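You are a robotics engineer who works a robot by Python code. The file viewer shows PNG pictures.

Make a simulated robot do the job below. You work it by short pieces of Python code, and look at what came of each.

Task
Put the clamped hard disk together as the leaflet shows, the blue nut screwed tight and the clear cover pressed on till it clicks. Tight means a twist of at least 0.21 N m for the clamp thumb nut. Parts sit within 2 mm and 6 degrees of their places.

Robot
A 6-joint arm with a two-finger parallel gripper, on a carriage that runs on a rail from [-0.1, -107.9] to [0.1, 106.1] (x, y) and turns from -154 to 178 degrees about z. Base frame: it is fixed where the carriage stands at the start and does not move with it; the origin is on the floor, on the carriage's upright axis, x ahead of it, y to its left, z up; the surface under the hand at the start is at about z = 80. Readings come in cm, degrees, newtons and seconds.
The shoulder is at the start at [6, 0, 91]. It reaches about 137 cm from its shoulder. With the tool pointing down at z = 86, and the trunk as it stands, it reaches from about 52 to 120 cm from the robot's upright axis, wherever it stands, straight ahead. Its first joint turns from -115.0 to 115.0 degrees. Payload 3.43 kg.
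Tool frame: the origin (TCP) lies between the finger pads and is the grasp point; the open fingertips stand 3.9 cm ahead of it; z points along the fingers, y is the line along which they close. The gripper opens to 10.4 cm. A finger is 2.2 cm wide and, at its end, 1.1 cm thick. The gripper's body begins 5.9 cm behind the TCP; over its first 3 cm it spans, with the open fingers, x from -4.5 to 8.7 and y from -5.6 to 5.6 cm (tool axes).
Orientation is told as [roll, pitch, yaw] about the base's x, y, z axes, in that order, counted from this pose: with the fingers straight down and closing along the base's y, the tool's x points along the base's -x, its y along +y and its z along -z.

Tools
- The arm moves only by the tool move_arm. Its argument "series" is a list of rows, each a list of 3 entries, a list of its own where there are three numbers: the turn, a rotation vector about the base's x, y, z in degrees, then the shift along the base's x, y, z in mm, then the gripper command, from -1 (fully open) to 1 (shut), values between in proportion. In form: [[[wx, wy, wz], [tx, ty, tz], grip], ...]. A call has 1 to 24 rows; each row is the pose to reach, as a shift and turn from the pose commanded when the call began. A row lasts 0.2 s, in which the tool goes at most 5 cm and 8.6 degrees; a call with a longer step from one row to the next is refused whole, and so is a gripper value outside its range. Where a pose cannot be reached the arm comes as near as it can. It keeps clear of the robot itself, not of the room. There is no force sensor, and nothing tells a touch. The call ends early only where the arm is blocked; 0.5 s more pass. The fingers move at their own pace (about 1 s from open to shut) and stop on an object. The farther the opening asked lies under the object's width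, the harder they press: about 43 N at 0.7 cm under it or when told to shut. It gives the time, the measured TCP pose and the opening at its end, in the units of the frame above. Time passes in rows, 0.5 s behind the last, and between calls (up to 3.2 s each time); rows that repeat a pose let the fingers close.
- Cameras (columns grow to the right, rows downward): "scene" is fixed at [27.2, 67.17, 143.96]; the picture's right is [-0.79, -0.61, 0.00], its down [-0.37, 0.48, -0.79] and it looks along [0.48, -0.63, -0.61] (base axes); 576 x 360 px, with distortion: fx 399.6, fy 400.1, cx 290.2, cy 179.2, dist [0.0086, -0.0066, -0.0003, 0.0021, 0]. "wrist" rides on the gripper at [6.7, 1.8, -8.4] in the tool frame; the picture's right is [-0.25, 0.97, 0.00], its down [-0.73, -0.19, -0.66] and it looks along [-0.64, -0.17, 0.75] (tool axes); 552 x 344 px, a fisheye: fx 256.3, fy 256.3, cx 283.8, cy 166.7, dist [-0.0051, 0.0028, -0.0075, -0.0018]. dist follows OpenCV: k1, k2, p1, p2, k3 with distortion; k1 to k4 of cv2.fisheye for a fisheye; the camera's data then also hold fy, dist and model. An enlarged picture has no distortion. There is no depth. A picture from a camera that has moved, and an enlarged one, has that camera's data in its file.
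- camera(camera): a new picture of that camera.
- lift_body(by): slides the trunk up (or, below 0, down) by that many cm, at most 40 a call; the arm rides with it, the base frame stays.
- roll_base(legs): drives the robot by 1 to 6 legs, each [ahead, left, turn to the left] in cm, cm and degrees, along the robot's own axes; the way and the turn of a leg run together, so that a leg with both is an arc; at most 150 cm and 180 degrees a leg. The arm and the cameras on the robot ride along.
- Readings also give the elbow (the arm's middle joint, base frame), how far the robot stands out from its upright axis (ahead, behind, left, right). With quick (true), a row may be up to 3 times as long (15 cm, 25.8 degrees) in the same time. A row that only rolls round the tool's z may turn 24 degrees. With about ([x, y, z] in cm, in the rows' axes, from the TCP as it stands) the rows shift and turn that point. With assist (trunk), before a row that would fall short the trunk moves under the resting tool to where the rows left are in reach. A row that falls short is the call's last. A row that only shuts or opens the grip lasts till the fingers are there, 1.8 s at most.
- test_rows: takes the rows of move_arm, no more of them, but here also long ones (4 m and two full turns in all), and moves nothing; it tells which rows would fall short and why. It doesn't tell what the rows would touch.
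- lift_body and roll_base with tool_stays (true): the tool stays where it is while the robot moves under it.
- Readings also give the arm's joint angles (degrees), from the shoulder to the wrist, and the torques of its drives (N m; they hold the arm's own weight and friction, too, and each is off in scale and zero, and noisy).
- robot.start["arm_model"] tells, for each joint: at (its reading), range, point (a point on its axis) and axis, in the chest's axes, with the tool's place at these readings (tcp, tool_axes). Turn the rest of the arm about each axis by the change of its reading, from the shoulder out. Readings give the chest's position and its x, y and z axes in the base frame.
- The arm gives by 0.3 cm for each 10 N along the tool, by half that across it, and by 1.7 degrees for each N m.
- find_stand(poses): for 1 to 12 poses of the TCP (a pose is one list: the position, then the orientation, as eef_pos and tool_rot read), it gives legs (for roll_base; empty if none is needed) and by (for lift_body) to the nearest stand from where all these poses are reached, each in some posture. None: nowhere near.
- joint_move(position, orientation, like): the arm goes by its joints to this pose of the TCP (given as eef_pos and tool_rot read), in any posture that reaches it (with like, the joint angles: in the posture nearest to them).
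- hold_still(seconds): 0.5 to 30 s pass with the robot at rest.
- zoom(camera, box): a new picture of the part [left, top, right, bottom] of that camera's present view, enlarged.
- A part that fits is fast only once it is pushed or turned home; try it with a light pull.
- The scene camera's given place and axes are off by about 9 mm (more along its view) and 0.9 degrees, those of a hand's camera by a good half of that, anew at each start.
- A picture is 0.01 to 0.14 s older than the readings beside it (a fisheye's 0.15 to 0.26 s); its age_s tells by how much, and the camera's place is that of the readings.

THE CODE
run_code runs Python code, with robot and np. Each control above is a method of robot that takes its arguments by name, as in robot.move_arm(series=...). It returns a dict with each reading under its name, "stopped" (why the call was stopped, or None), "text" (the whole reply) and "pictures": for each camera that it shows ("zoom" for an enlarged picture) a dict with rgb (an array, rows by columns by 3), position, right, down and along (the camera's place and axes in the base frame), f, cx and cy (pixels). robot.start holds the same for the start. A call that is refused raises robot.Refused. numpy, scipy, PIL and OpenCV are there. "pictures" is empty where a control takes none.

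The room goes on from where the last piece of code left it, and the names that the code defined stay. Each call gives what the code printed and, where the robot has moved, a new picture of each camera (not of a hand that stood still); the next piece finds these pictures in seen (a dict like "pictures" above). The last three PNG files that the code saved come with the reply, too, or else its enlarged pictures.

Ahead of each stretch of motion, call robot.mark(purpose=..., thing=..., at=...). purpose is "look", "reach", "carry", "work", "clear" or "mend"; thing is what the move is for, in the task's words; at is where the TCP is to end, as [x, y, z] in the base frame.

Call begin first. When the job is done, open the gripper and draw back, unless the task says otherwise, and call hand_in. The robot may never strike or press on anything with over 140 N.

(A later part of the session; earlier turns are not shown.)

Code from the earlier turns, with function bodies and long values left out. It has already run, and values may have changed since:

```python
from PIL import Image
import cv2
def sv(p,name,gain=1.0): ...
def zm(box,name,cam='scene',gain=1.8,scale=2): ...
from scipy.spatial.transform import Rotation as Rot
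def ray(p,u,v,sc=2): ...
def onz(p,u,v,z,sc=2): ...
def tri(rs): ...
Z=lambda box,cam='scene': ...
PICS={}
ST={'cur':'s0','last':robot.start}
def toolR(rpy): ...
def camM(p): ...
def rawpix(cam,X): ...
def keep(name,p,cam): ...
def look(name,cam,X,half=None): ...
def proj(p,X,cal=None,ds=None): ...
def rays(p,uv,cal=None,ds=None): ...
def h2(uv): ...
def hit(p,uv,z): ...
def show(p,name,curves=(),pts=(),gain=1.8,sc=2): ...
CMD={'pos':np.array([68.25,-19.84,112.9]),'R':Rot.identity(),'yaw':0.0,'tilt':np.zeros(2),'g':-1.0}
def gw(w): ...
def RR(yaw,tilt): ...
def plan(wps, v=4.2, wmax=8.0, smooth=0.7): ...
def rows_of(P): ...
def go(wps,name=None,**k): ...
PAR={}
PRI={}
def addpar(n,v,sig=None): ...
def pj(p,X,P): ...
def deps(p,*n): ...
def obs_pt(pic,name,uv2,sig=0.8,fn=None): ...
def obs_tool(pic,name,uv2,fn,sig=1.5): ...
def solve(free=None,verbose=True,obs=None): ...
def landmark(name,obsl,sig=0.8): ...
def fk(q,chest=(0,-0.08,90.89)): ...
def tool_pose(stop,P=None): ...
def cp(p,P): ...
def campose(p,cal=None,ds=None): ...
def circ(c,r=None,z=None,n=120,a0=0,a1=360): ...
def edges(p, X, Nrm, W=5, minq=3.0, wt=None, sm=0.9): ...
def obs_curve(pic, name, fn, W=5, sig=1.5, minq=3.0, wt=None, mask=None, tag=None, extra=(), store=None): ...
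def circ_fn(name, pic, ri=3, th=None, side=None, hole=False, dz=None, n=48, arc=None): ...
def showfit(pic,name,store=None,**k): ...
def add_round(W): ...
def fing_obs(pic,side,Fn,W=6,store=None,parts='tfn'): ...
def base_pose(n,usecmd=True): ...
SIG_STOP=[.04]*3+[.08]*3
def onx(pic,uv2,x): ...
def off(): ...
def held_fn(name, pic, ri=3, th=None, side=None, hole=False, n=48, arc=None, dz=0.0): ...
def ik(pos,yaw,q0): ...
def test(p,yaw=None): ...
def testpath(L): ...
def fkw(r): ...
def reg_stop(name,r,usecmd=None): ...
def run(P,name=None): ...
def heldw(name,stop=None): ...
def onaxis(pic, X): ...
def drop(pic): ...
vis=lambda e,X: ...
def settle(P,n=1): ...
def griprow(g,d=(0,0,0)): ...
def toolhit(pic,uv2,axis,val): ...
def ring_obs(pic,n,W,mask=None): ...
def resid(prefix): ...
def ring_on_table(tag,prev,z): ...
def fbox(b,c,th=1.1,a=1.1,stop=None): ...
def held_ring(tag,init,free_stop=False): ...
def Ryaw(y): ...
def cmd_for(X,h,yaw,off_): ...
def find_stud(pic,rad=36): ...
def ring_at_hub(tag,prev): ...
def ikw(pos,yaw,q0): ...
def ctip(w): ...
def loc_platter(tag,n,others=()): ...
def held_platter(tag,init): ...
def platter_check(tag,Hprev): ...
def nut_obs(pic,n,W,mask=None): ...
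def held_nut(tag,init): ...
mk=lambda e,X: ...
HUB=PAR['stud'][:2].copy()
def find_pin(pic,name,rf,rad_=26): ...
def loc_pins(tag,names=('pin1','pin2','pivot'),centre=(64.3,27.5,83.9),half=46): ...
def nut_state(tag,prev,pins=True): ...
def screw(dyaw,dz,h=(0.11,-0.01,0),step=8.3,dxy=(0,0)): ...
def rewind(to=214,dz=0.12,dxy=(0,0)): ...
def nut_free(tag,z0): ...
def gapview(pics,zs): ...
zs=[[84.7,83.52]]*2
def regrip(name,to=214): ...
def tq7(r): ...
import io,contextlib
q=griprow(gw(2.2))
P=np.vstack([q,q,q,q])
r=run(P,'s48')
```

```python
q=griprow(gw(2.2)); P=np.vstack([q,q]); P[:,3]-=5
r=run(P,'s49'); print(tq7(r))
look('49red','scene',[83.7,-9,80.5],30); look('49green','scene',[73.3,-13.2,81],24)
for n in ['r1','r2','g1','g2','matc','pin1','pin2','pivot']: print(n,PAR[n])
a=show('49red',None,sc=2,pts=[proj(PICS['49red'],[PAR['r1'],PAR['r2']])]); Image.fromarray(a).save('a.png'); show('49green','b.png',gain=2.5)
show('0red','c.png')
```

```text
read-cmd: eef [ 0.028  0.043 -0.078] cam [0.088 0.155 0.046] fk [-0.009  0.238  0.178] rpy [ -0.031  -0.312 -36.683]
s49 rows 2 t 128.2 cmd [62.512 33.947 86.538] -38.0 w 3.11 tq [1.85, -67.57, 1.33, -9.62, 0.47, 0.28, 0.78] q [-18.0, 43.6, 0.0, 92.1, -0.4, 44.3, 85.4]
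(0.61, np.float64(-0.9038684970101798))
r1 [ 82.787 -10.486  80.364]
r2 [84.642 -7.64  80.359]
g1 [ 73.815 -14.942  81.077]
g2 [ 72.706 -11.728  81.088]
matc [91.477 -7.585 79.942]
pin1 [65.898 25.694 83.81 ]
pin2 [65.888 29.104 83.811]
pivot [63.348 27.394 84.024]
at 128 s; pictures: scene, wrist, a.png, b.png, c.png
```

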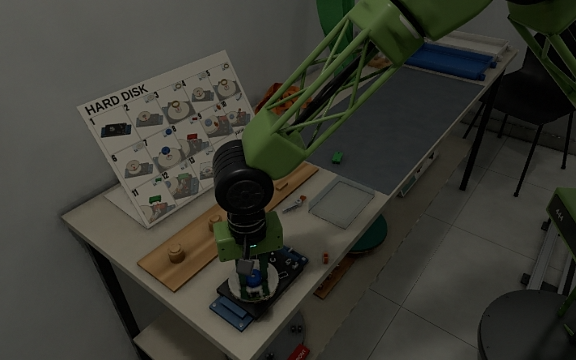

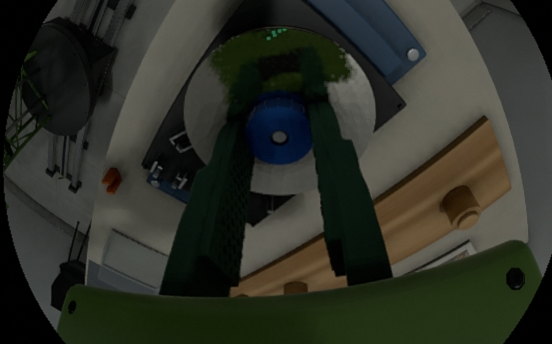

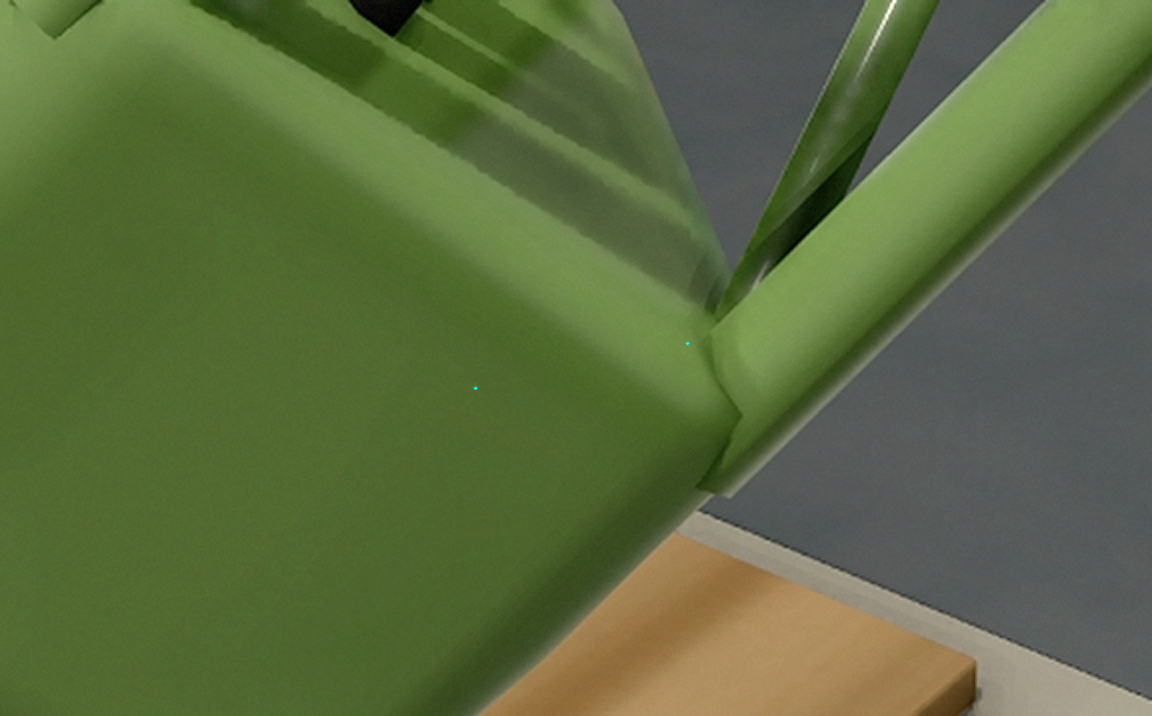

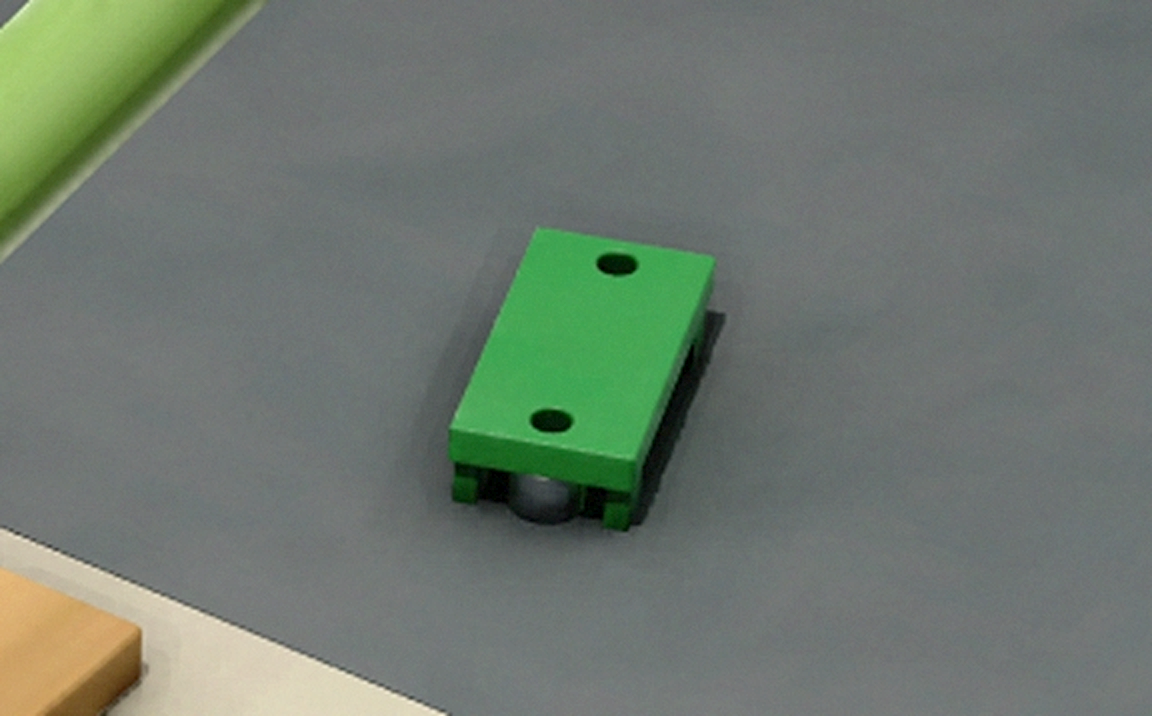

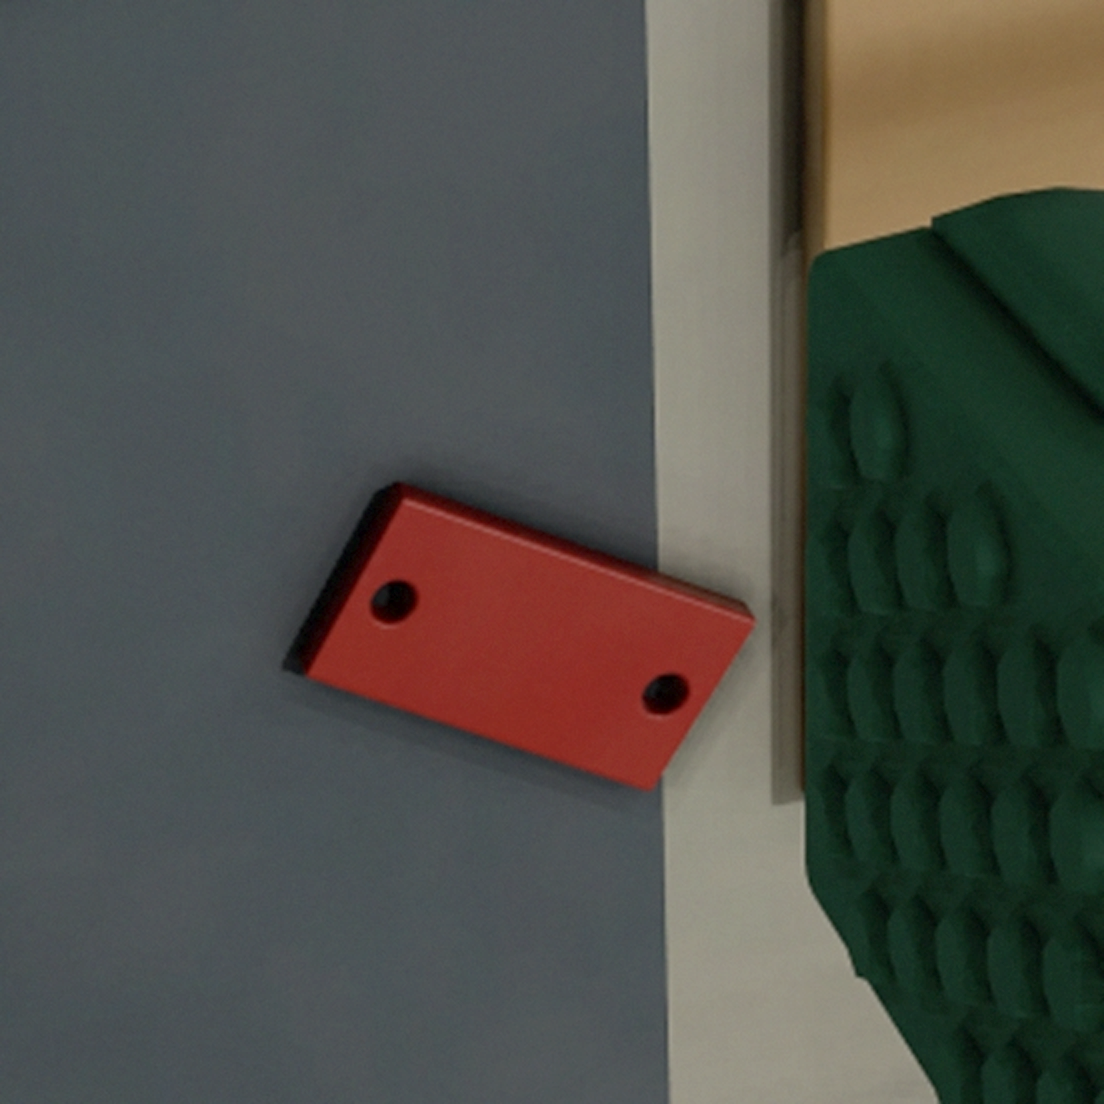

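```python
robot.mark(purpose='clear',thing='blue nut',at=[62.5,34.0,89.0])
r=robot.move_arm(series=rows_of(griprow(gw(4.0),d=[0,0,.1]))); CMD['g']=gw(4.0); CMD['pos']=CMD['pos']+[0,0,.1]; print(r['gripper_width'])
ax=PAR['r2'][:2]-PAR['r1'][:2]; th=np.degrees(np.arctan2(ax[1],ax[0])); ax/=np.linalg.norm(ax); cr=(PAR['r1'][:2]+PAR['r2'][:2])/2
OFF0=np.array([0.03,0.05,0.03])
G=np.r_[cr-1.85*ax,80.36+0.9+ctip(3.0)]-OFF0
robot.mark(purpose='reach',thing='red magnet',at=list(np.round(G-[0,0,1.3],2)))
P=plan([dict(d=[0,0,2.8],v=1.6),dict(p=[G[0]-.8,G[1]+1.8,88.6],g=gw(3.0),yaw=th,v=4.3),dict(p=[G[0],G[1],86.6],v=1.6),dict(p=G,v=1.2)]); print(len(P),th)
r=run(settle(P),'s50')
look('50red','wrist',np.r_[cr,80.36],56); look('50s','scene',np.r_[cr,81],48); look('50green','wrist',[73.3,-13.3,80.8],46); look('50hub','scene',[62.5,32.5,83],48); look('50filt','wrist',[88,1.5,81],40)
show('50red','a.png'); show('50green','b.png',gain=2.5); show('50hub','c.png')
```

```text
3.97
20 56.90460715214423
   read-cmd: eef [ 0.026  0.003 -0.088] cam [0.149 0.037 0.164] fk [0.106 0.121 0.171] rpy [-0.208 -0.213 57.103]
s50 rows 21 t 133.2 cmd [ 82.674 -10.663  83.968] 56.9 w 3.04 tq [1.41, -64.89, 1.32, -9.56, -0.14, -0.74, 0.15] q [16.1, 41.3, 0.0, 102.3, 0.0, 36.2, -42.7]
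Traceback (most recent call last):
  File "code79", line 10, in <module>
    look('50red','wrist',np.r_[cr,80.36],56); look('50s','scene',np.r_[cr,81],48); look('50green','wrist',[73.3,-13.3,80.8],46); look('50hub','scene',[62.5,32.5,83],48); look('50filt','wrist',[88,1.5,81],40)
                                                                                   ~~~~^^^^^^^^^^^^^^^^^^^^^^^^^^^^^^^^^^^^^^^^
  File "code9", line 39, in look
    return keep(name,robot.zoom(camera=cam,box=[int(round(b)) for b in box])['pictures']['zoom'],cam)
                     ~~~~~~~~~~^^^^^^^^^^^^^^^^^^^^^^^^^^^^^^^^^^^^^^^^^^^^^
Refused: -9 is not a number from 0 to 344
at 133 s; pictures: scene, wrist, 403_zoom.png, 404_zoom.png
```

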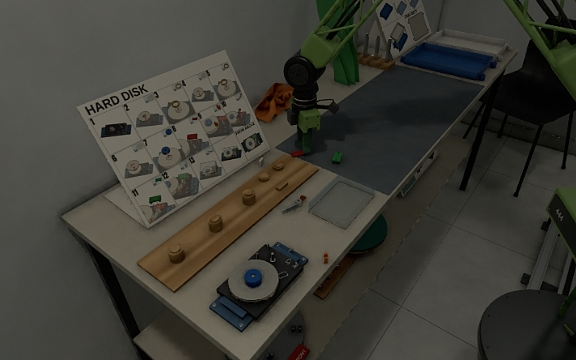

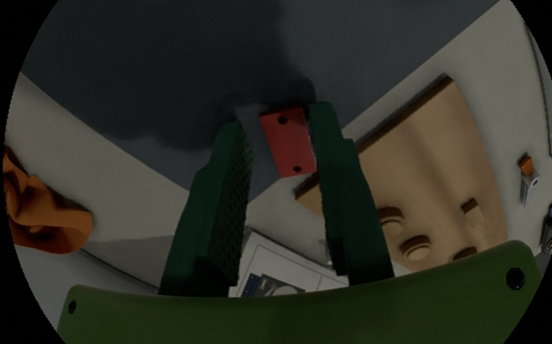

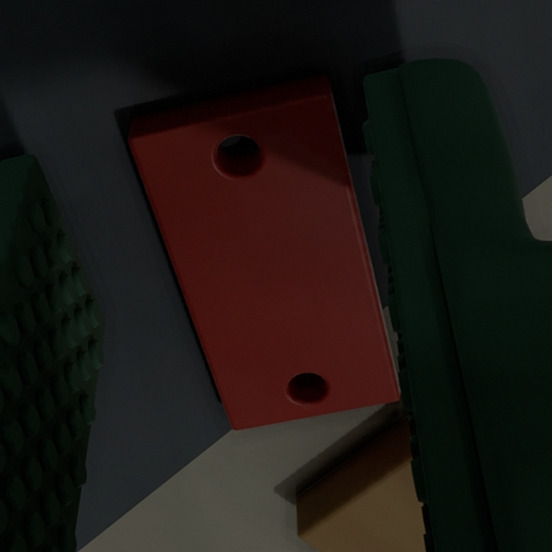

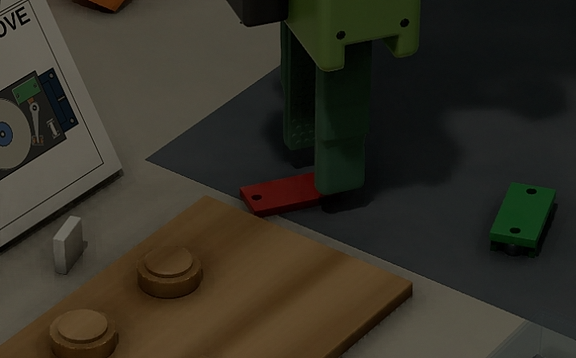

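```python
FL=np.diag([1.,-1,-1])
def oframe(name,P,stop):
    c=P[name]; Q=cv2.Rodrigues(np.radians([0,0,c[3]]))[0]@cv2.Rodrigues(np.radians([c[4],c[5],0.]))[0]
    if name[0]=='H':
        R,t=tool_pose(stop,P); return R@FL@Q,t+R@c[:3]
    return Q,c[:3]
def feat(pic,name,shape,gen,tag,W=5,**k):
    # gen(shape params)-> local points, outward normals, tangents
    stop=PICS[pic]['stop']; ex=[shape]
    if name[0]=='H':
        if 'D'+stop not in PAR: addpar('D'+stop,np.zeros(6),SIG_STOP)
        if PICS[pic]['cam']!='wrist': ex.append('D'+stop)
    def fn(P):
        R,t=oframe(name,P,stop); X,N,T=gen(P[shape]); return t+X@R.T,N@R.T,T@R.T
    obs_curve(pic,name,fn,W,tag=name+tag,extra=ex,**k)
def seg(a,b,nrm,n=8,m=0.1):
    a=np.array(a,float);b=np.array(b,float); s_=np.linspace(m,1-m,n)[:,None]; T=(b-a)/np.linalg.norm(b-a)
    return a+(b-a)*s_,np.tile(np.array(nrm,float),(n,1)),np.tile(T,(n,1))
def ring_(c,r,n=16,a0=0,a1=360):
    a=np.radians(np.linspace(a0,a1,n,endpoint=False)); N=np.stack([np.cos(a),np.sin(a),0*a],1); return np.array(c)+N*r,N,np.cross([0,0,1.],N)
def wire(name,pts,stop=None):
    R,t=oframe(name,PAR,stop or ST['cur']); return t+np.array(pts,float)@R.T
# plate shape: half length, half width, hole half spacing, hole radius, thickness ; local x along the length
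PLATE={'xp':lambda s:seg([s[0],-s[1],0],[s[0],s[1],0],[1,0,0]),'xm':lambda s:seg([-s[0],-s[1],0],[-s[0],s[1],0],[-1,0,0]),
 'yp':lambda s:seg([-s[0],s[1],0],[s[0],s[1],0],[0,1,0],12),'ym':lambda s:seg([-s[0],-s[1],0],[s[0],-s[1],0],[0,-1,0],12),
 'hp':lambda s:ring_([s[2],0,0],s[3]),'hm':lambda s:ring_([-s[2],0,0],s[3]),
 'xpb':lambda s:seg([s[0],-s[1],-s[4]],[s[0],s[1],-s[4]],[1,0,0])}
def plate_obs(pic,name,shape,W,keys,col,**k):
    col=np.array(col,float)
    for key in keys: feat(pic,name,shape,PLATE[key],key,W,wt=(col if key[0]=='h' else -col),**k)
addpar('Sred',[2.1,1.1,1.7,.24,.45],[.2,.2,.01,.1,.1]); addpar('red',[cr[0],cr[1],80.36,th+180,0,0],[1,1,.05,5,.05,.05])
PRI['Ds50']=(np.zeros(6),np.array([.1]*3+[.12]*3))
RED=[1,-.4,-.4]
for W in (24,12,5,3):
    plate_obs('50red','red','Sred',W,['xm','yp','ym','hp','hm']+(['xpb'] if W<20 else []),RED,minq=2)
    plate_obs('0red','red','Sred',min(W,6),['xp','xm','yp','ym','hp','hm'],RED,minq=2); plate_obs('sE','red','Sred',3,['hp','hm'],RED,minq=2)
    solve(free=['red','Sred','Ds50'],verbose=W==3)
R,T=tool_pose('s50'); print('magnet in tool',(PAR['red'][:3]-T)@R,'off',off(),'yaw',Rot.from_matrix(R@np.diag([-1.,1,-1])).as_euler('xyz',degrees=True))
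look('50hub','scene',[62.5,32.5,83],48)
showfit('50red','a.png'); show('50hub','b.png')
```

```text
red [ 83.735  -9.06   80.367 236.984  -0.002  -0.002] +- [0.011 0.007 0.018 0.142 0.05  0.05 ]
Sred [2.193 1.101 1.699 0.241 0.434] +- [0.008 0.004 0.005 0.004 0.028]
Ds50 [ 0.067 -0.03   0.038  0.01  -0.022 -0.007] +- [0.022 0.021 0.04  0.116 0.118 0.109]
rms 0.2 bad []
magnet in tool [-1.8    0.117  3.735] off [0.161 0.024 0.127] yaw [-0.22  -0.233 57.096]
at 133 s; pictures: a.png, b.png
```

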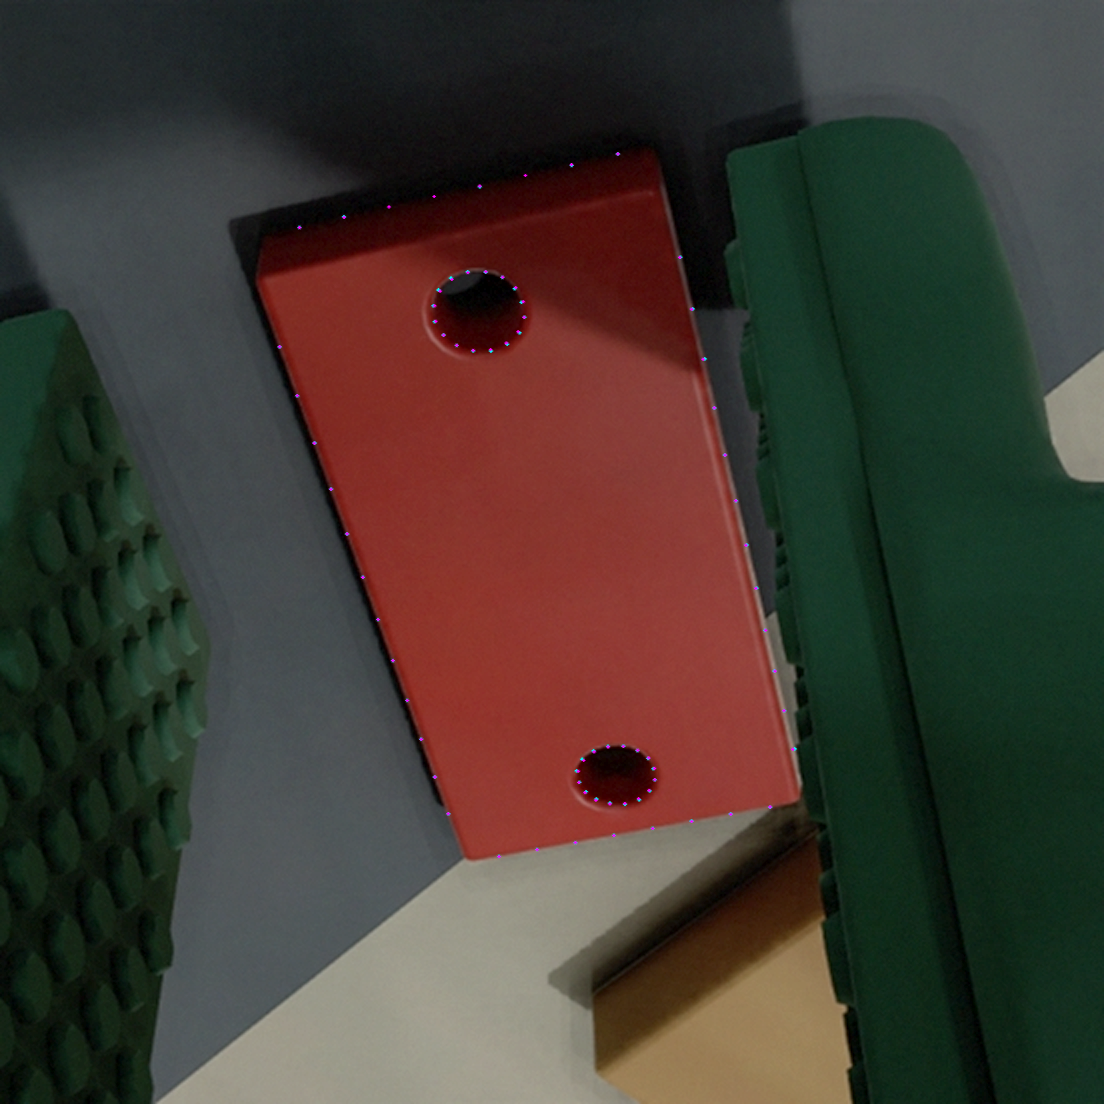

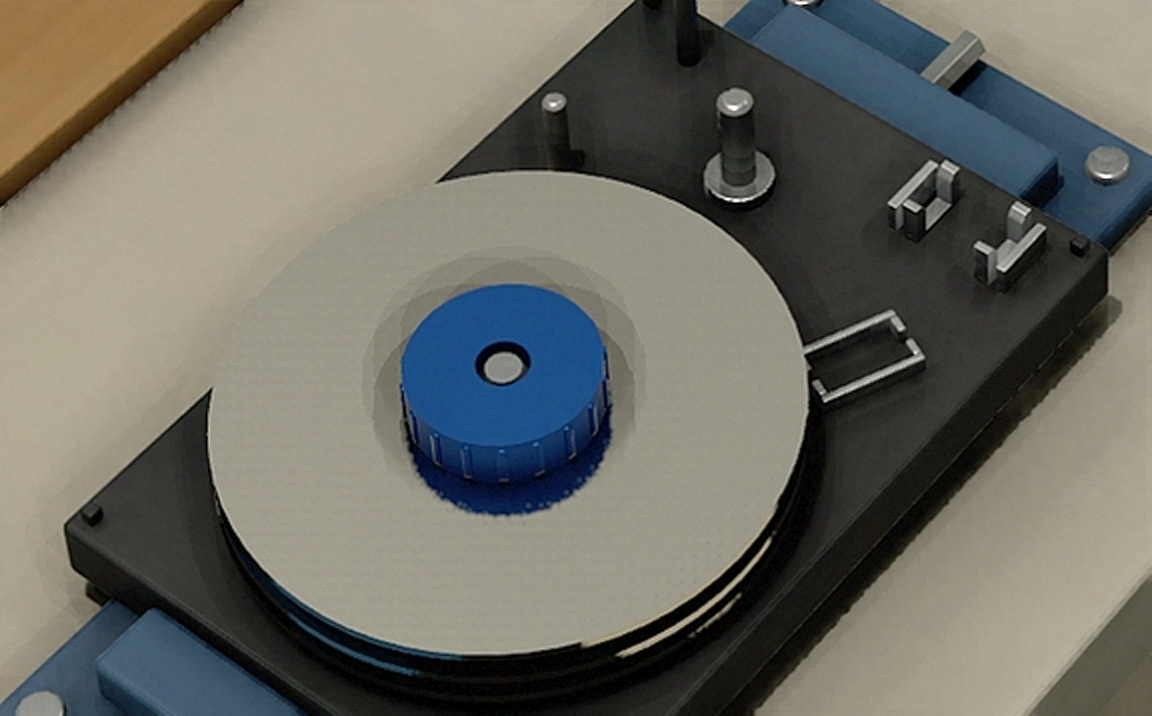

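```python
P=plan([dict(d=[-0.11,0.02,-1.38],n=3)],smooth=0); qa=P[-1].copy(); qa[6]=gw(2.4); qa[2]-=0.07; q2=qa.copy(); q2[6]=gw(1.6); q2[2]-=0.07
r=run(np.vstack([P,qa,q2,q2]),'s51')
def held_plate(tag,init,shape,col,keys=('xm','yp','ym','hp','hm','xpb'),half=58,sig=(.5,.1,.3,2,1.5,1.5),Ws=(20,10,5,3)):
    st=ST['cur']; H='H'+tag; addpar(H,init,sig); look(tag+'p','wrist',wire(H,[[0.3,0,0]])[0],half)
    for W in Ws:
        plate_obs(tag+'p',H,shape,W,keys,col,minq=2); solve(free=[H],verbose=W==3)
    return H
held_plate('51',[-1.85,0,2.2,0,0,0],'Sred',RED); showfit('51p','a.png')
```

```text
read-cmd: eef [-0.024  0.153  0.192] cam [ 0.068 -0.05   0.114] fk [-0.011  0.168  0.22 ] rpy [-0.265 -0.192 57.098]
s51 rows 6 t 135.2 cmd [ 82.564 -10.643  82.448] 56.9 w 2.18 tq [0.9, -63.13, 1.23, -9.06, 0.04, -0.47, -0.04] q [16.0, 42.1, 0.0, 103.0, -0.1, 34.6, -42.5]
H51 [-1.96  -0.012  2.22   0.118 -0.57   0.051] +- [0.041 0.014 0.056 0.18  0.687 0.459]
rms 0.38 bad []
at 135 s; pictures: scene, wrist, a.png
```

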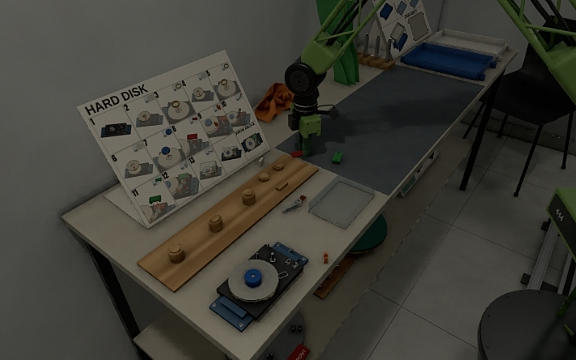

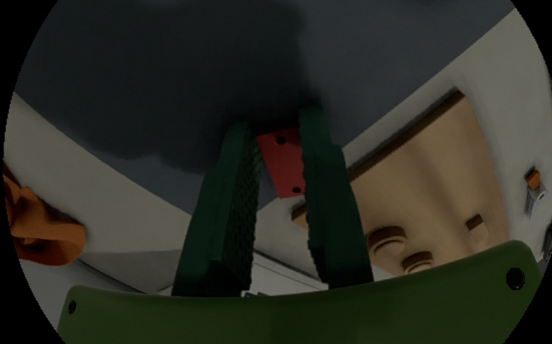

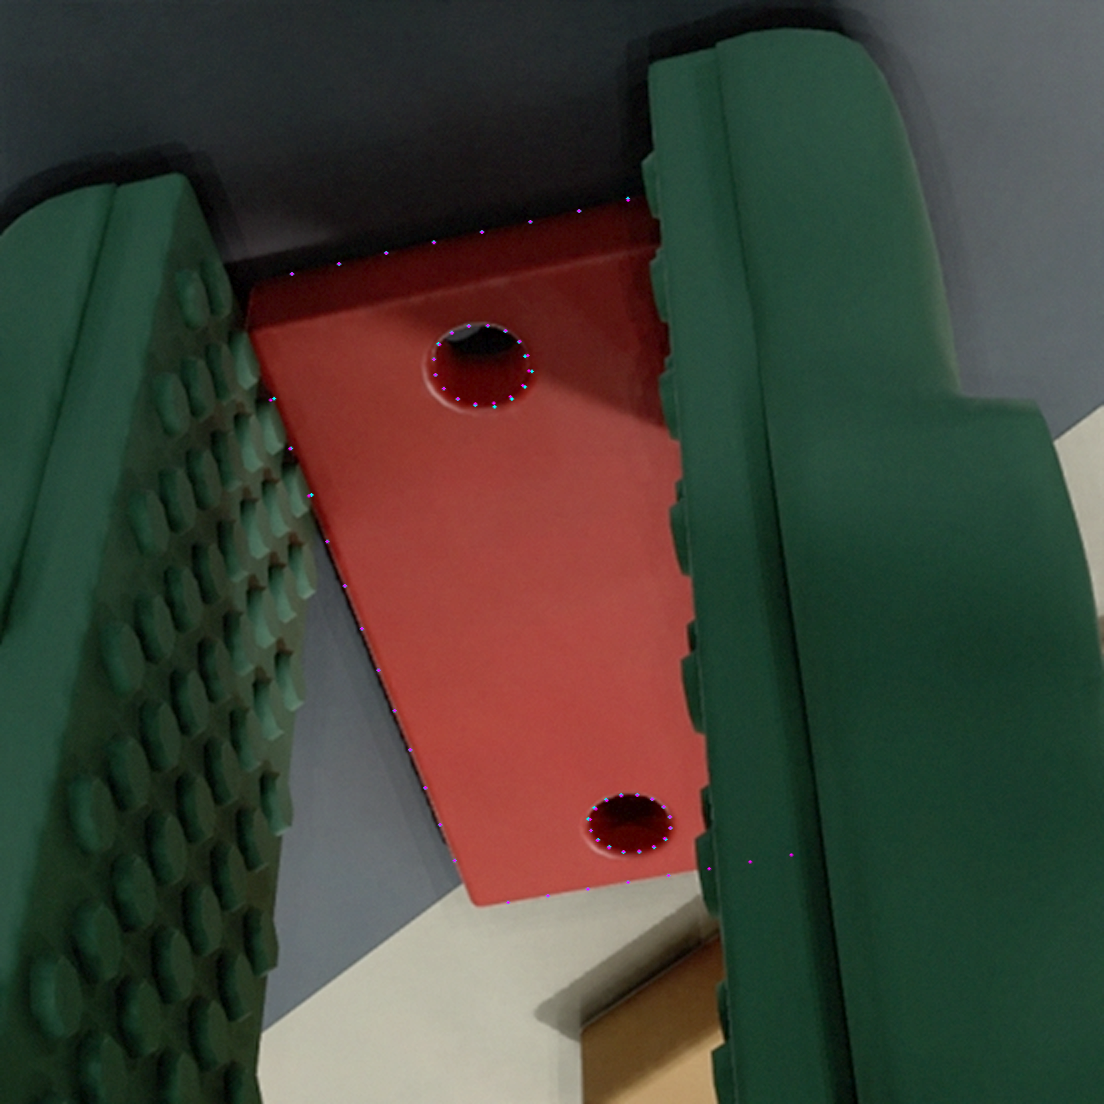

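```python
PC=(PAR['pin1'][:2]+PAR['pin2'][:2])/2; v_=PAR['pin2'][:2]-PAR['pin1'][:2]; PTH=np.degrees(np.arctan2(v_[1],v_[0]))
yaw=PTH-PAR['H51'][3]-0.15
G=cmd_for([PC[0],PC[1],84.25+0.45],PAR['H51'],yaw,np.array([0.0,0.14,0.03]))
robot.mark(purpose='carry',thing='red magnet',at=list(np.round(G-[0,0,2.2],2)))
P=plan([dict(d=[0,0,3.4],v=1.7),dict(d=[-2,4,2.4],v=3.5,yaw=62),dict(p=[G[0]+.6,G[1]-1.3,88.8],yaw=yaw,v=4.2),dict(p=[G[0],G[1],88.2],v=0.9),dict(p=G,v=0.8)]); print(len(P),yaw)
r=run(settle(P),'s52')
held_plate('52',PAR['H51'],'Sred',RED); look('52w','wrist',[64.5,28,83.5],100); look('52z','scene',[65.9,27.6,84],24); look('52piv','wrist',PAR['pivot'],46)
show('52w','a.png',curves=[circ(PAR['P3'])]); show('52z','b.png',gain=2.2); showfit('52p','c.png')
```

```text
17 89.91456244974948
   read-cmd: eef [ 0.072  0.011 -0.1  ] cam [ 0.14   0.133 -0.018] fk [0.042 0.197 0.079] rpy [ 0.109 -0.223 90.257]
s52 rows 18 t 138.9 cmd [65.878 25.299 86.89 ] 89.91 w 2.18 tq [1.64, -65.37, 1.5, -10.4, -0.1, -0.55, 0.22] q [-12.1, 41.1, 0.0, 97.8, 0.3, 41.1, -47.9]
H52 [-1.955 -0.011  2.211  0.162 -0.894  0.112] +- [0.047 0.015 0.063 0.215 0.751 0.537]
rms 0.49 bad []
at 139 s; pictures: scene, wrist, a.png, b.png, c.png
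```

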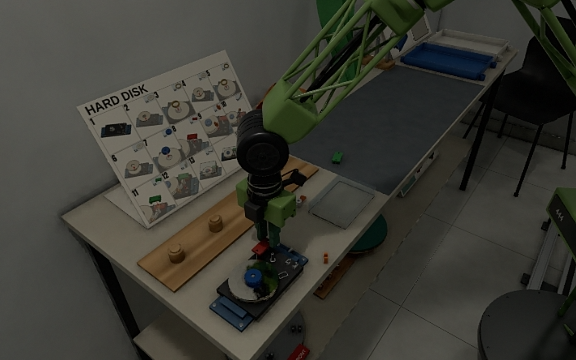

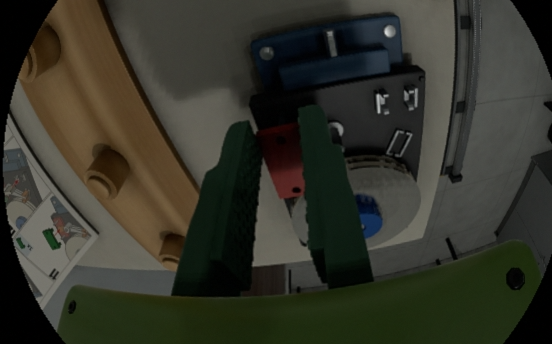

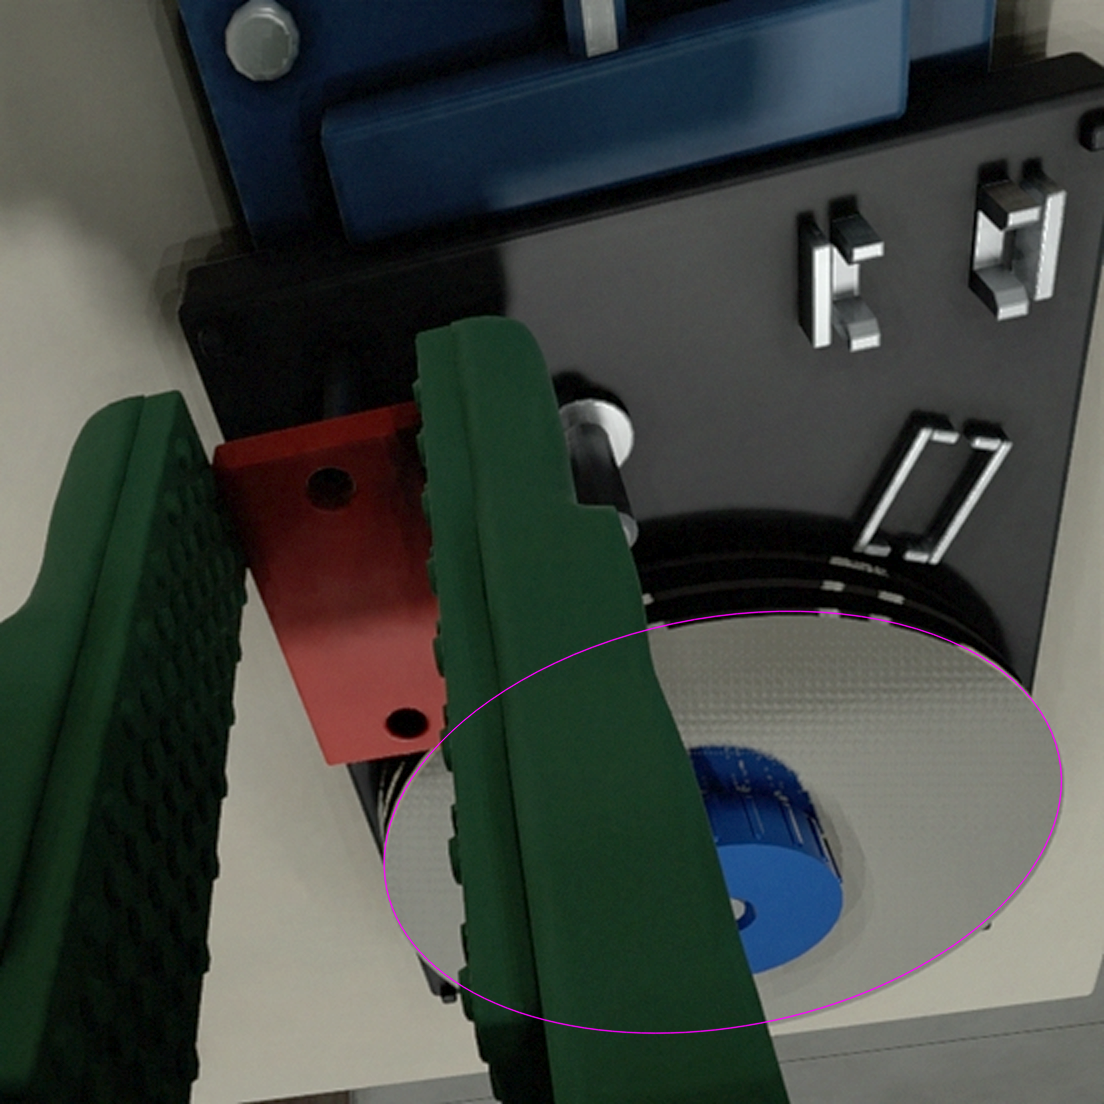

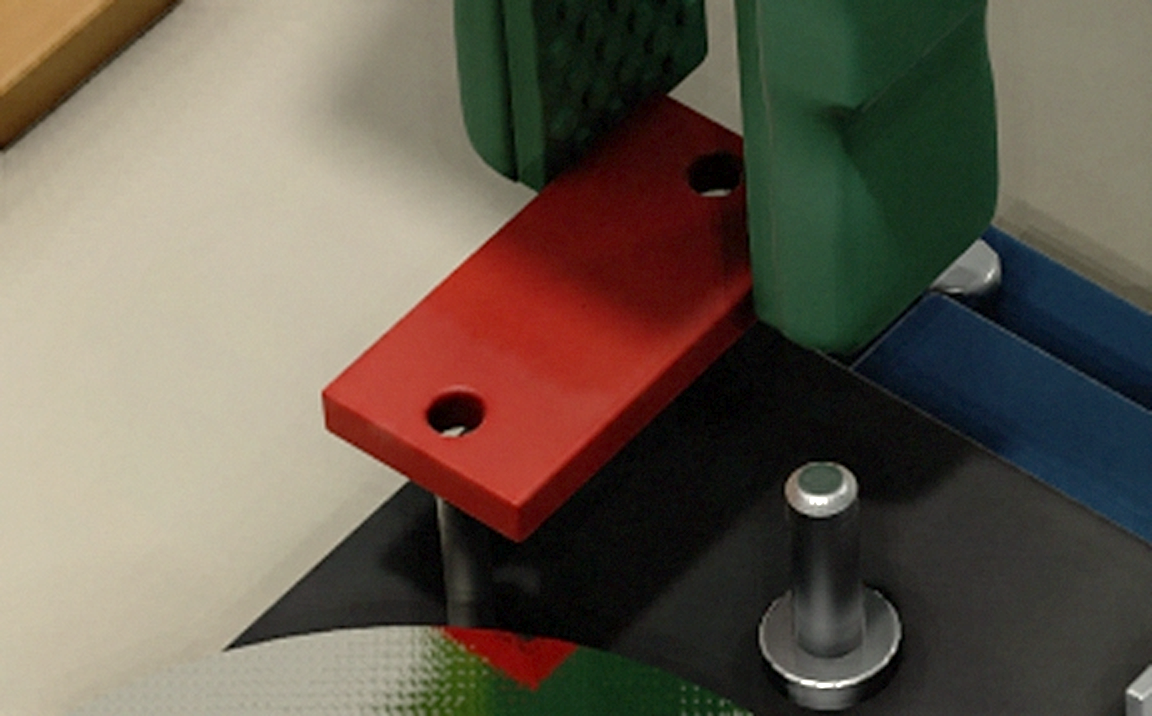

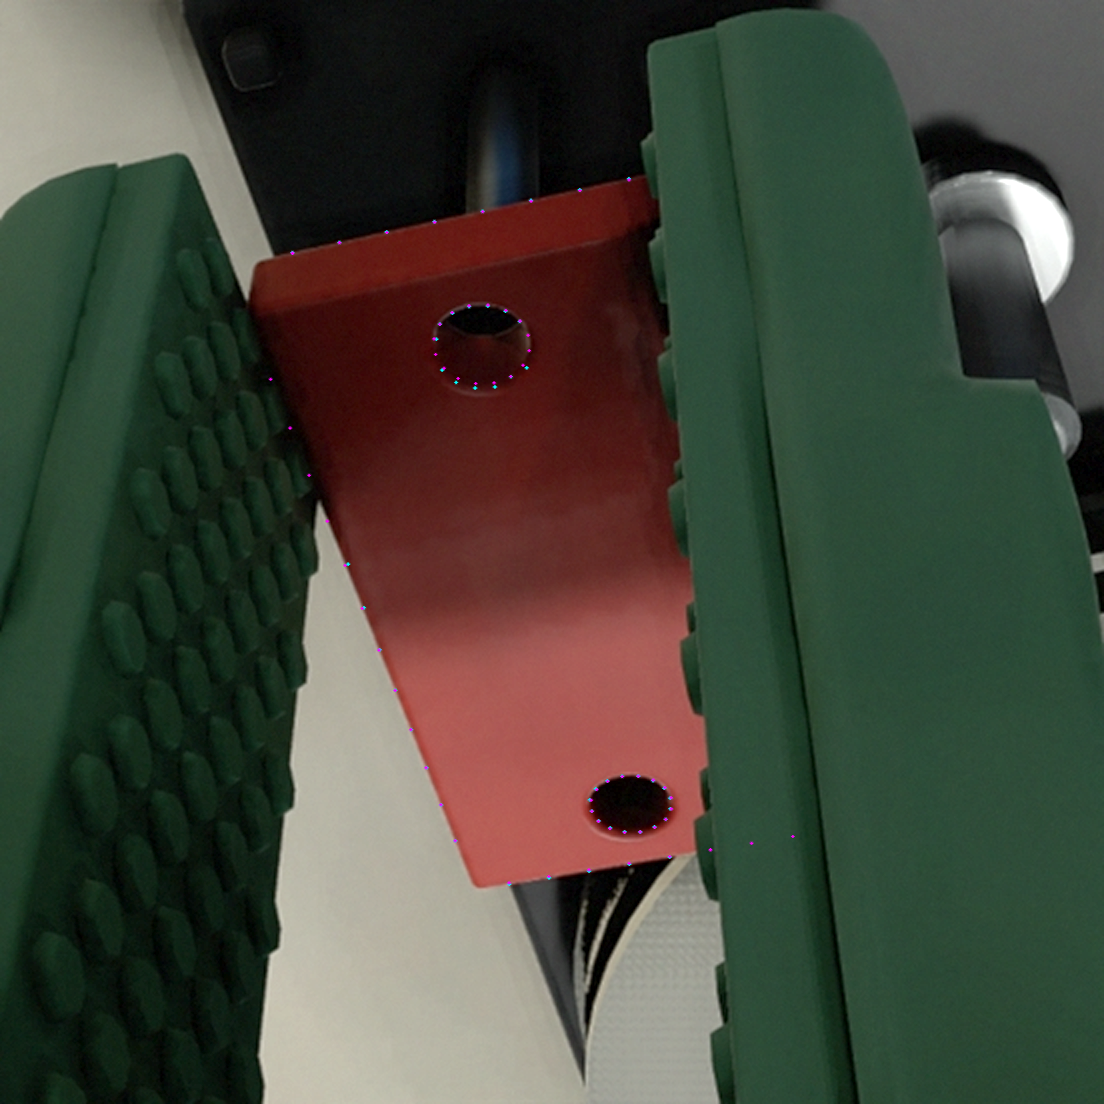

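```python
look('52sock','wrist',[59.3,29.4,82.1],30); look('52filt','wrist',[59.5,26,82.4],36); look('52bolt','wrist',[62.5,22.5,80.8],76)
look('52ss','scene',[59.3,27.8,82.2],24)
show('52sock','a.png',gain=1.3); show('52filt','b.png',gain=1.3); show('52ss','c.png',gain=1.5)
```

```text
at 139 s; pictures: a.png, b.png, c.png
```

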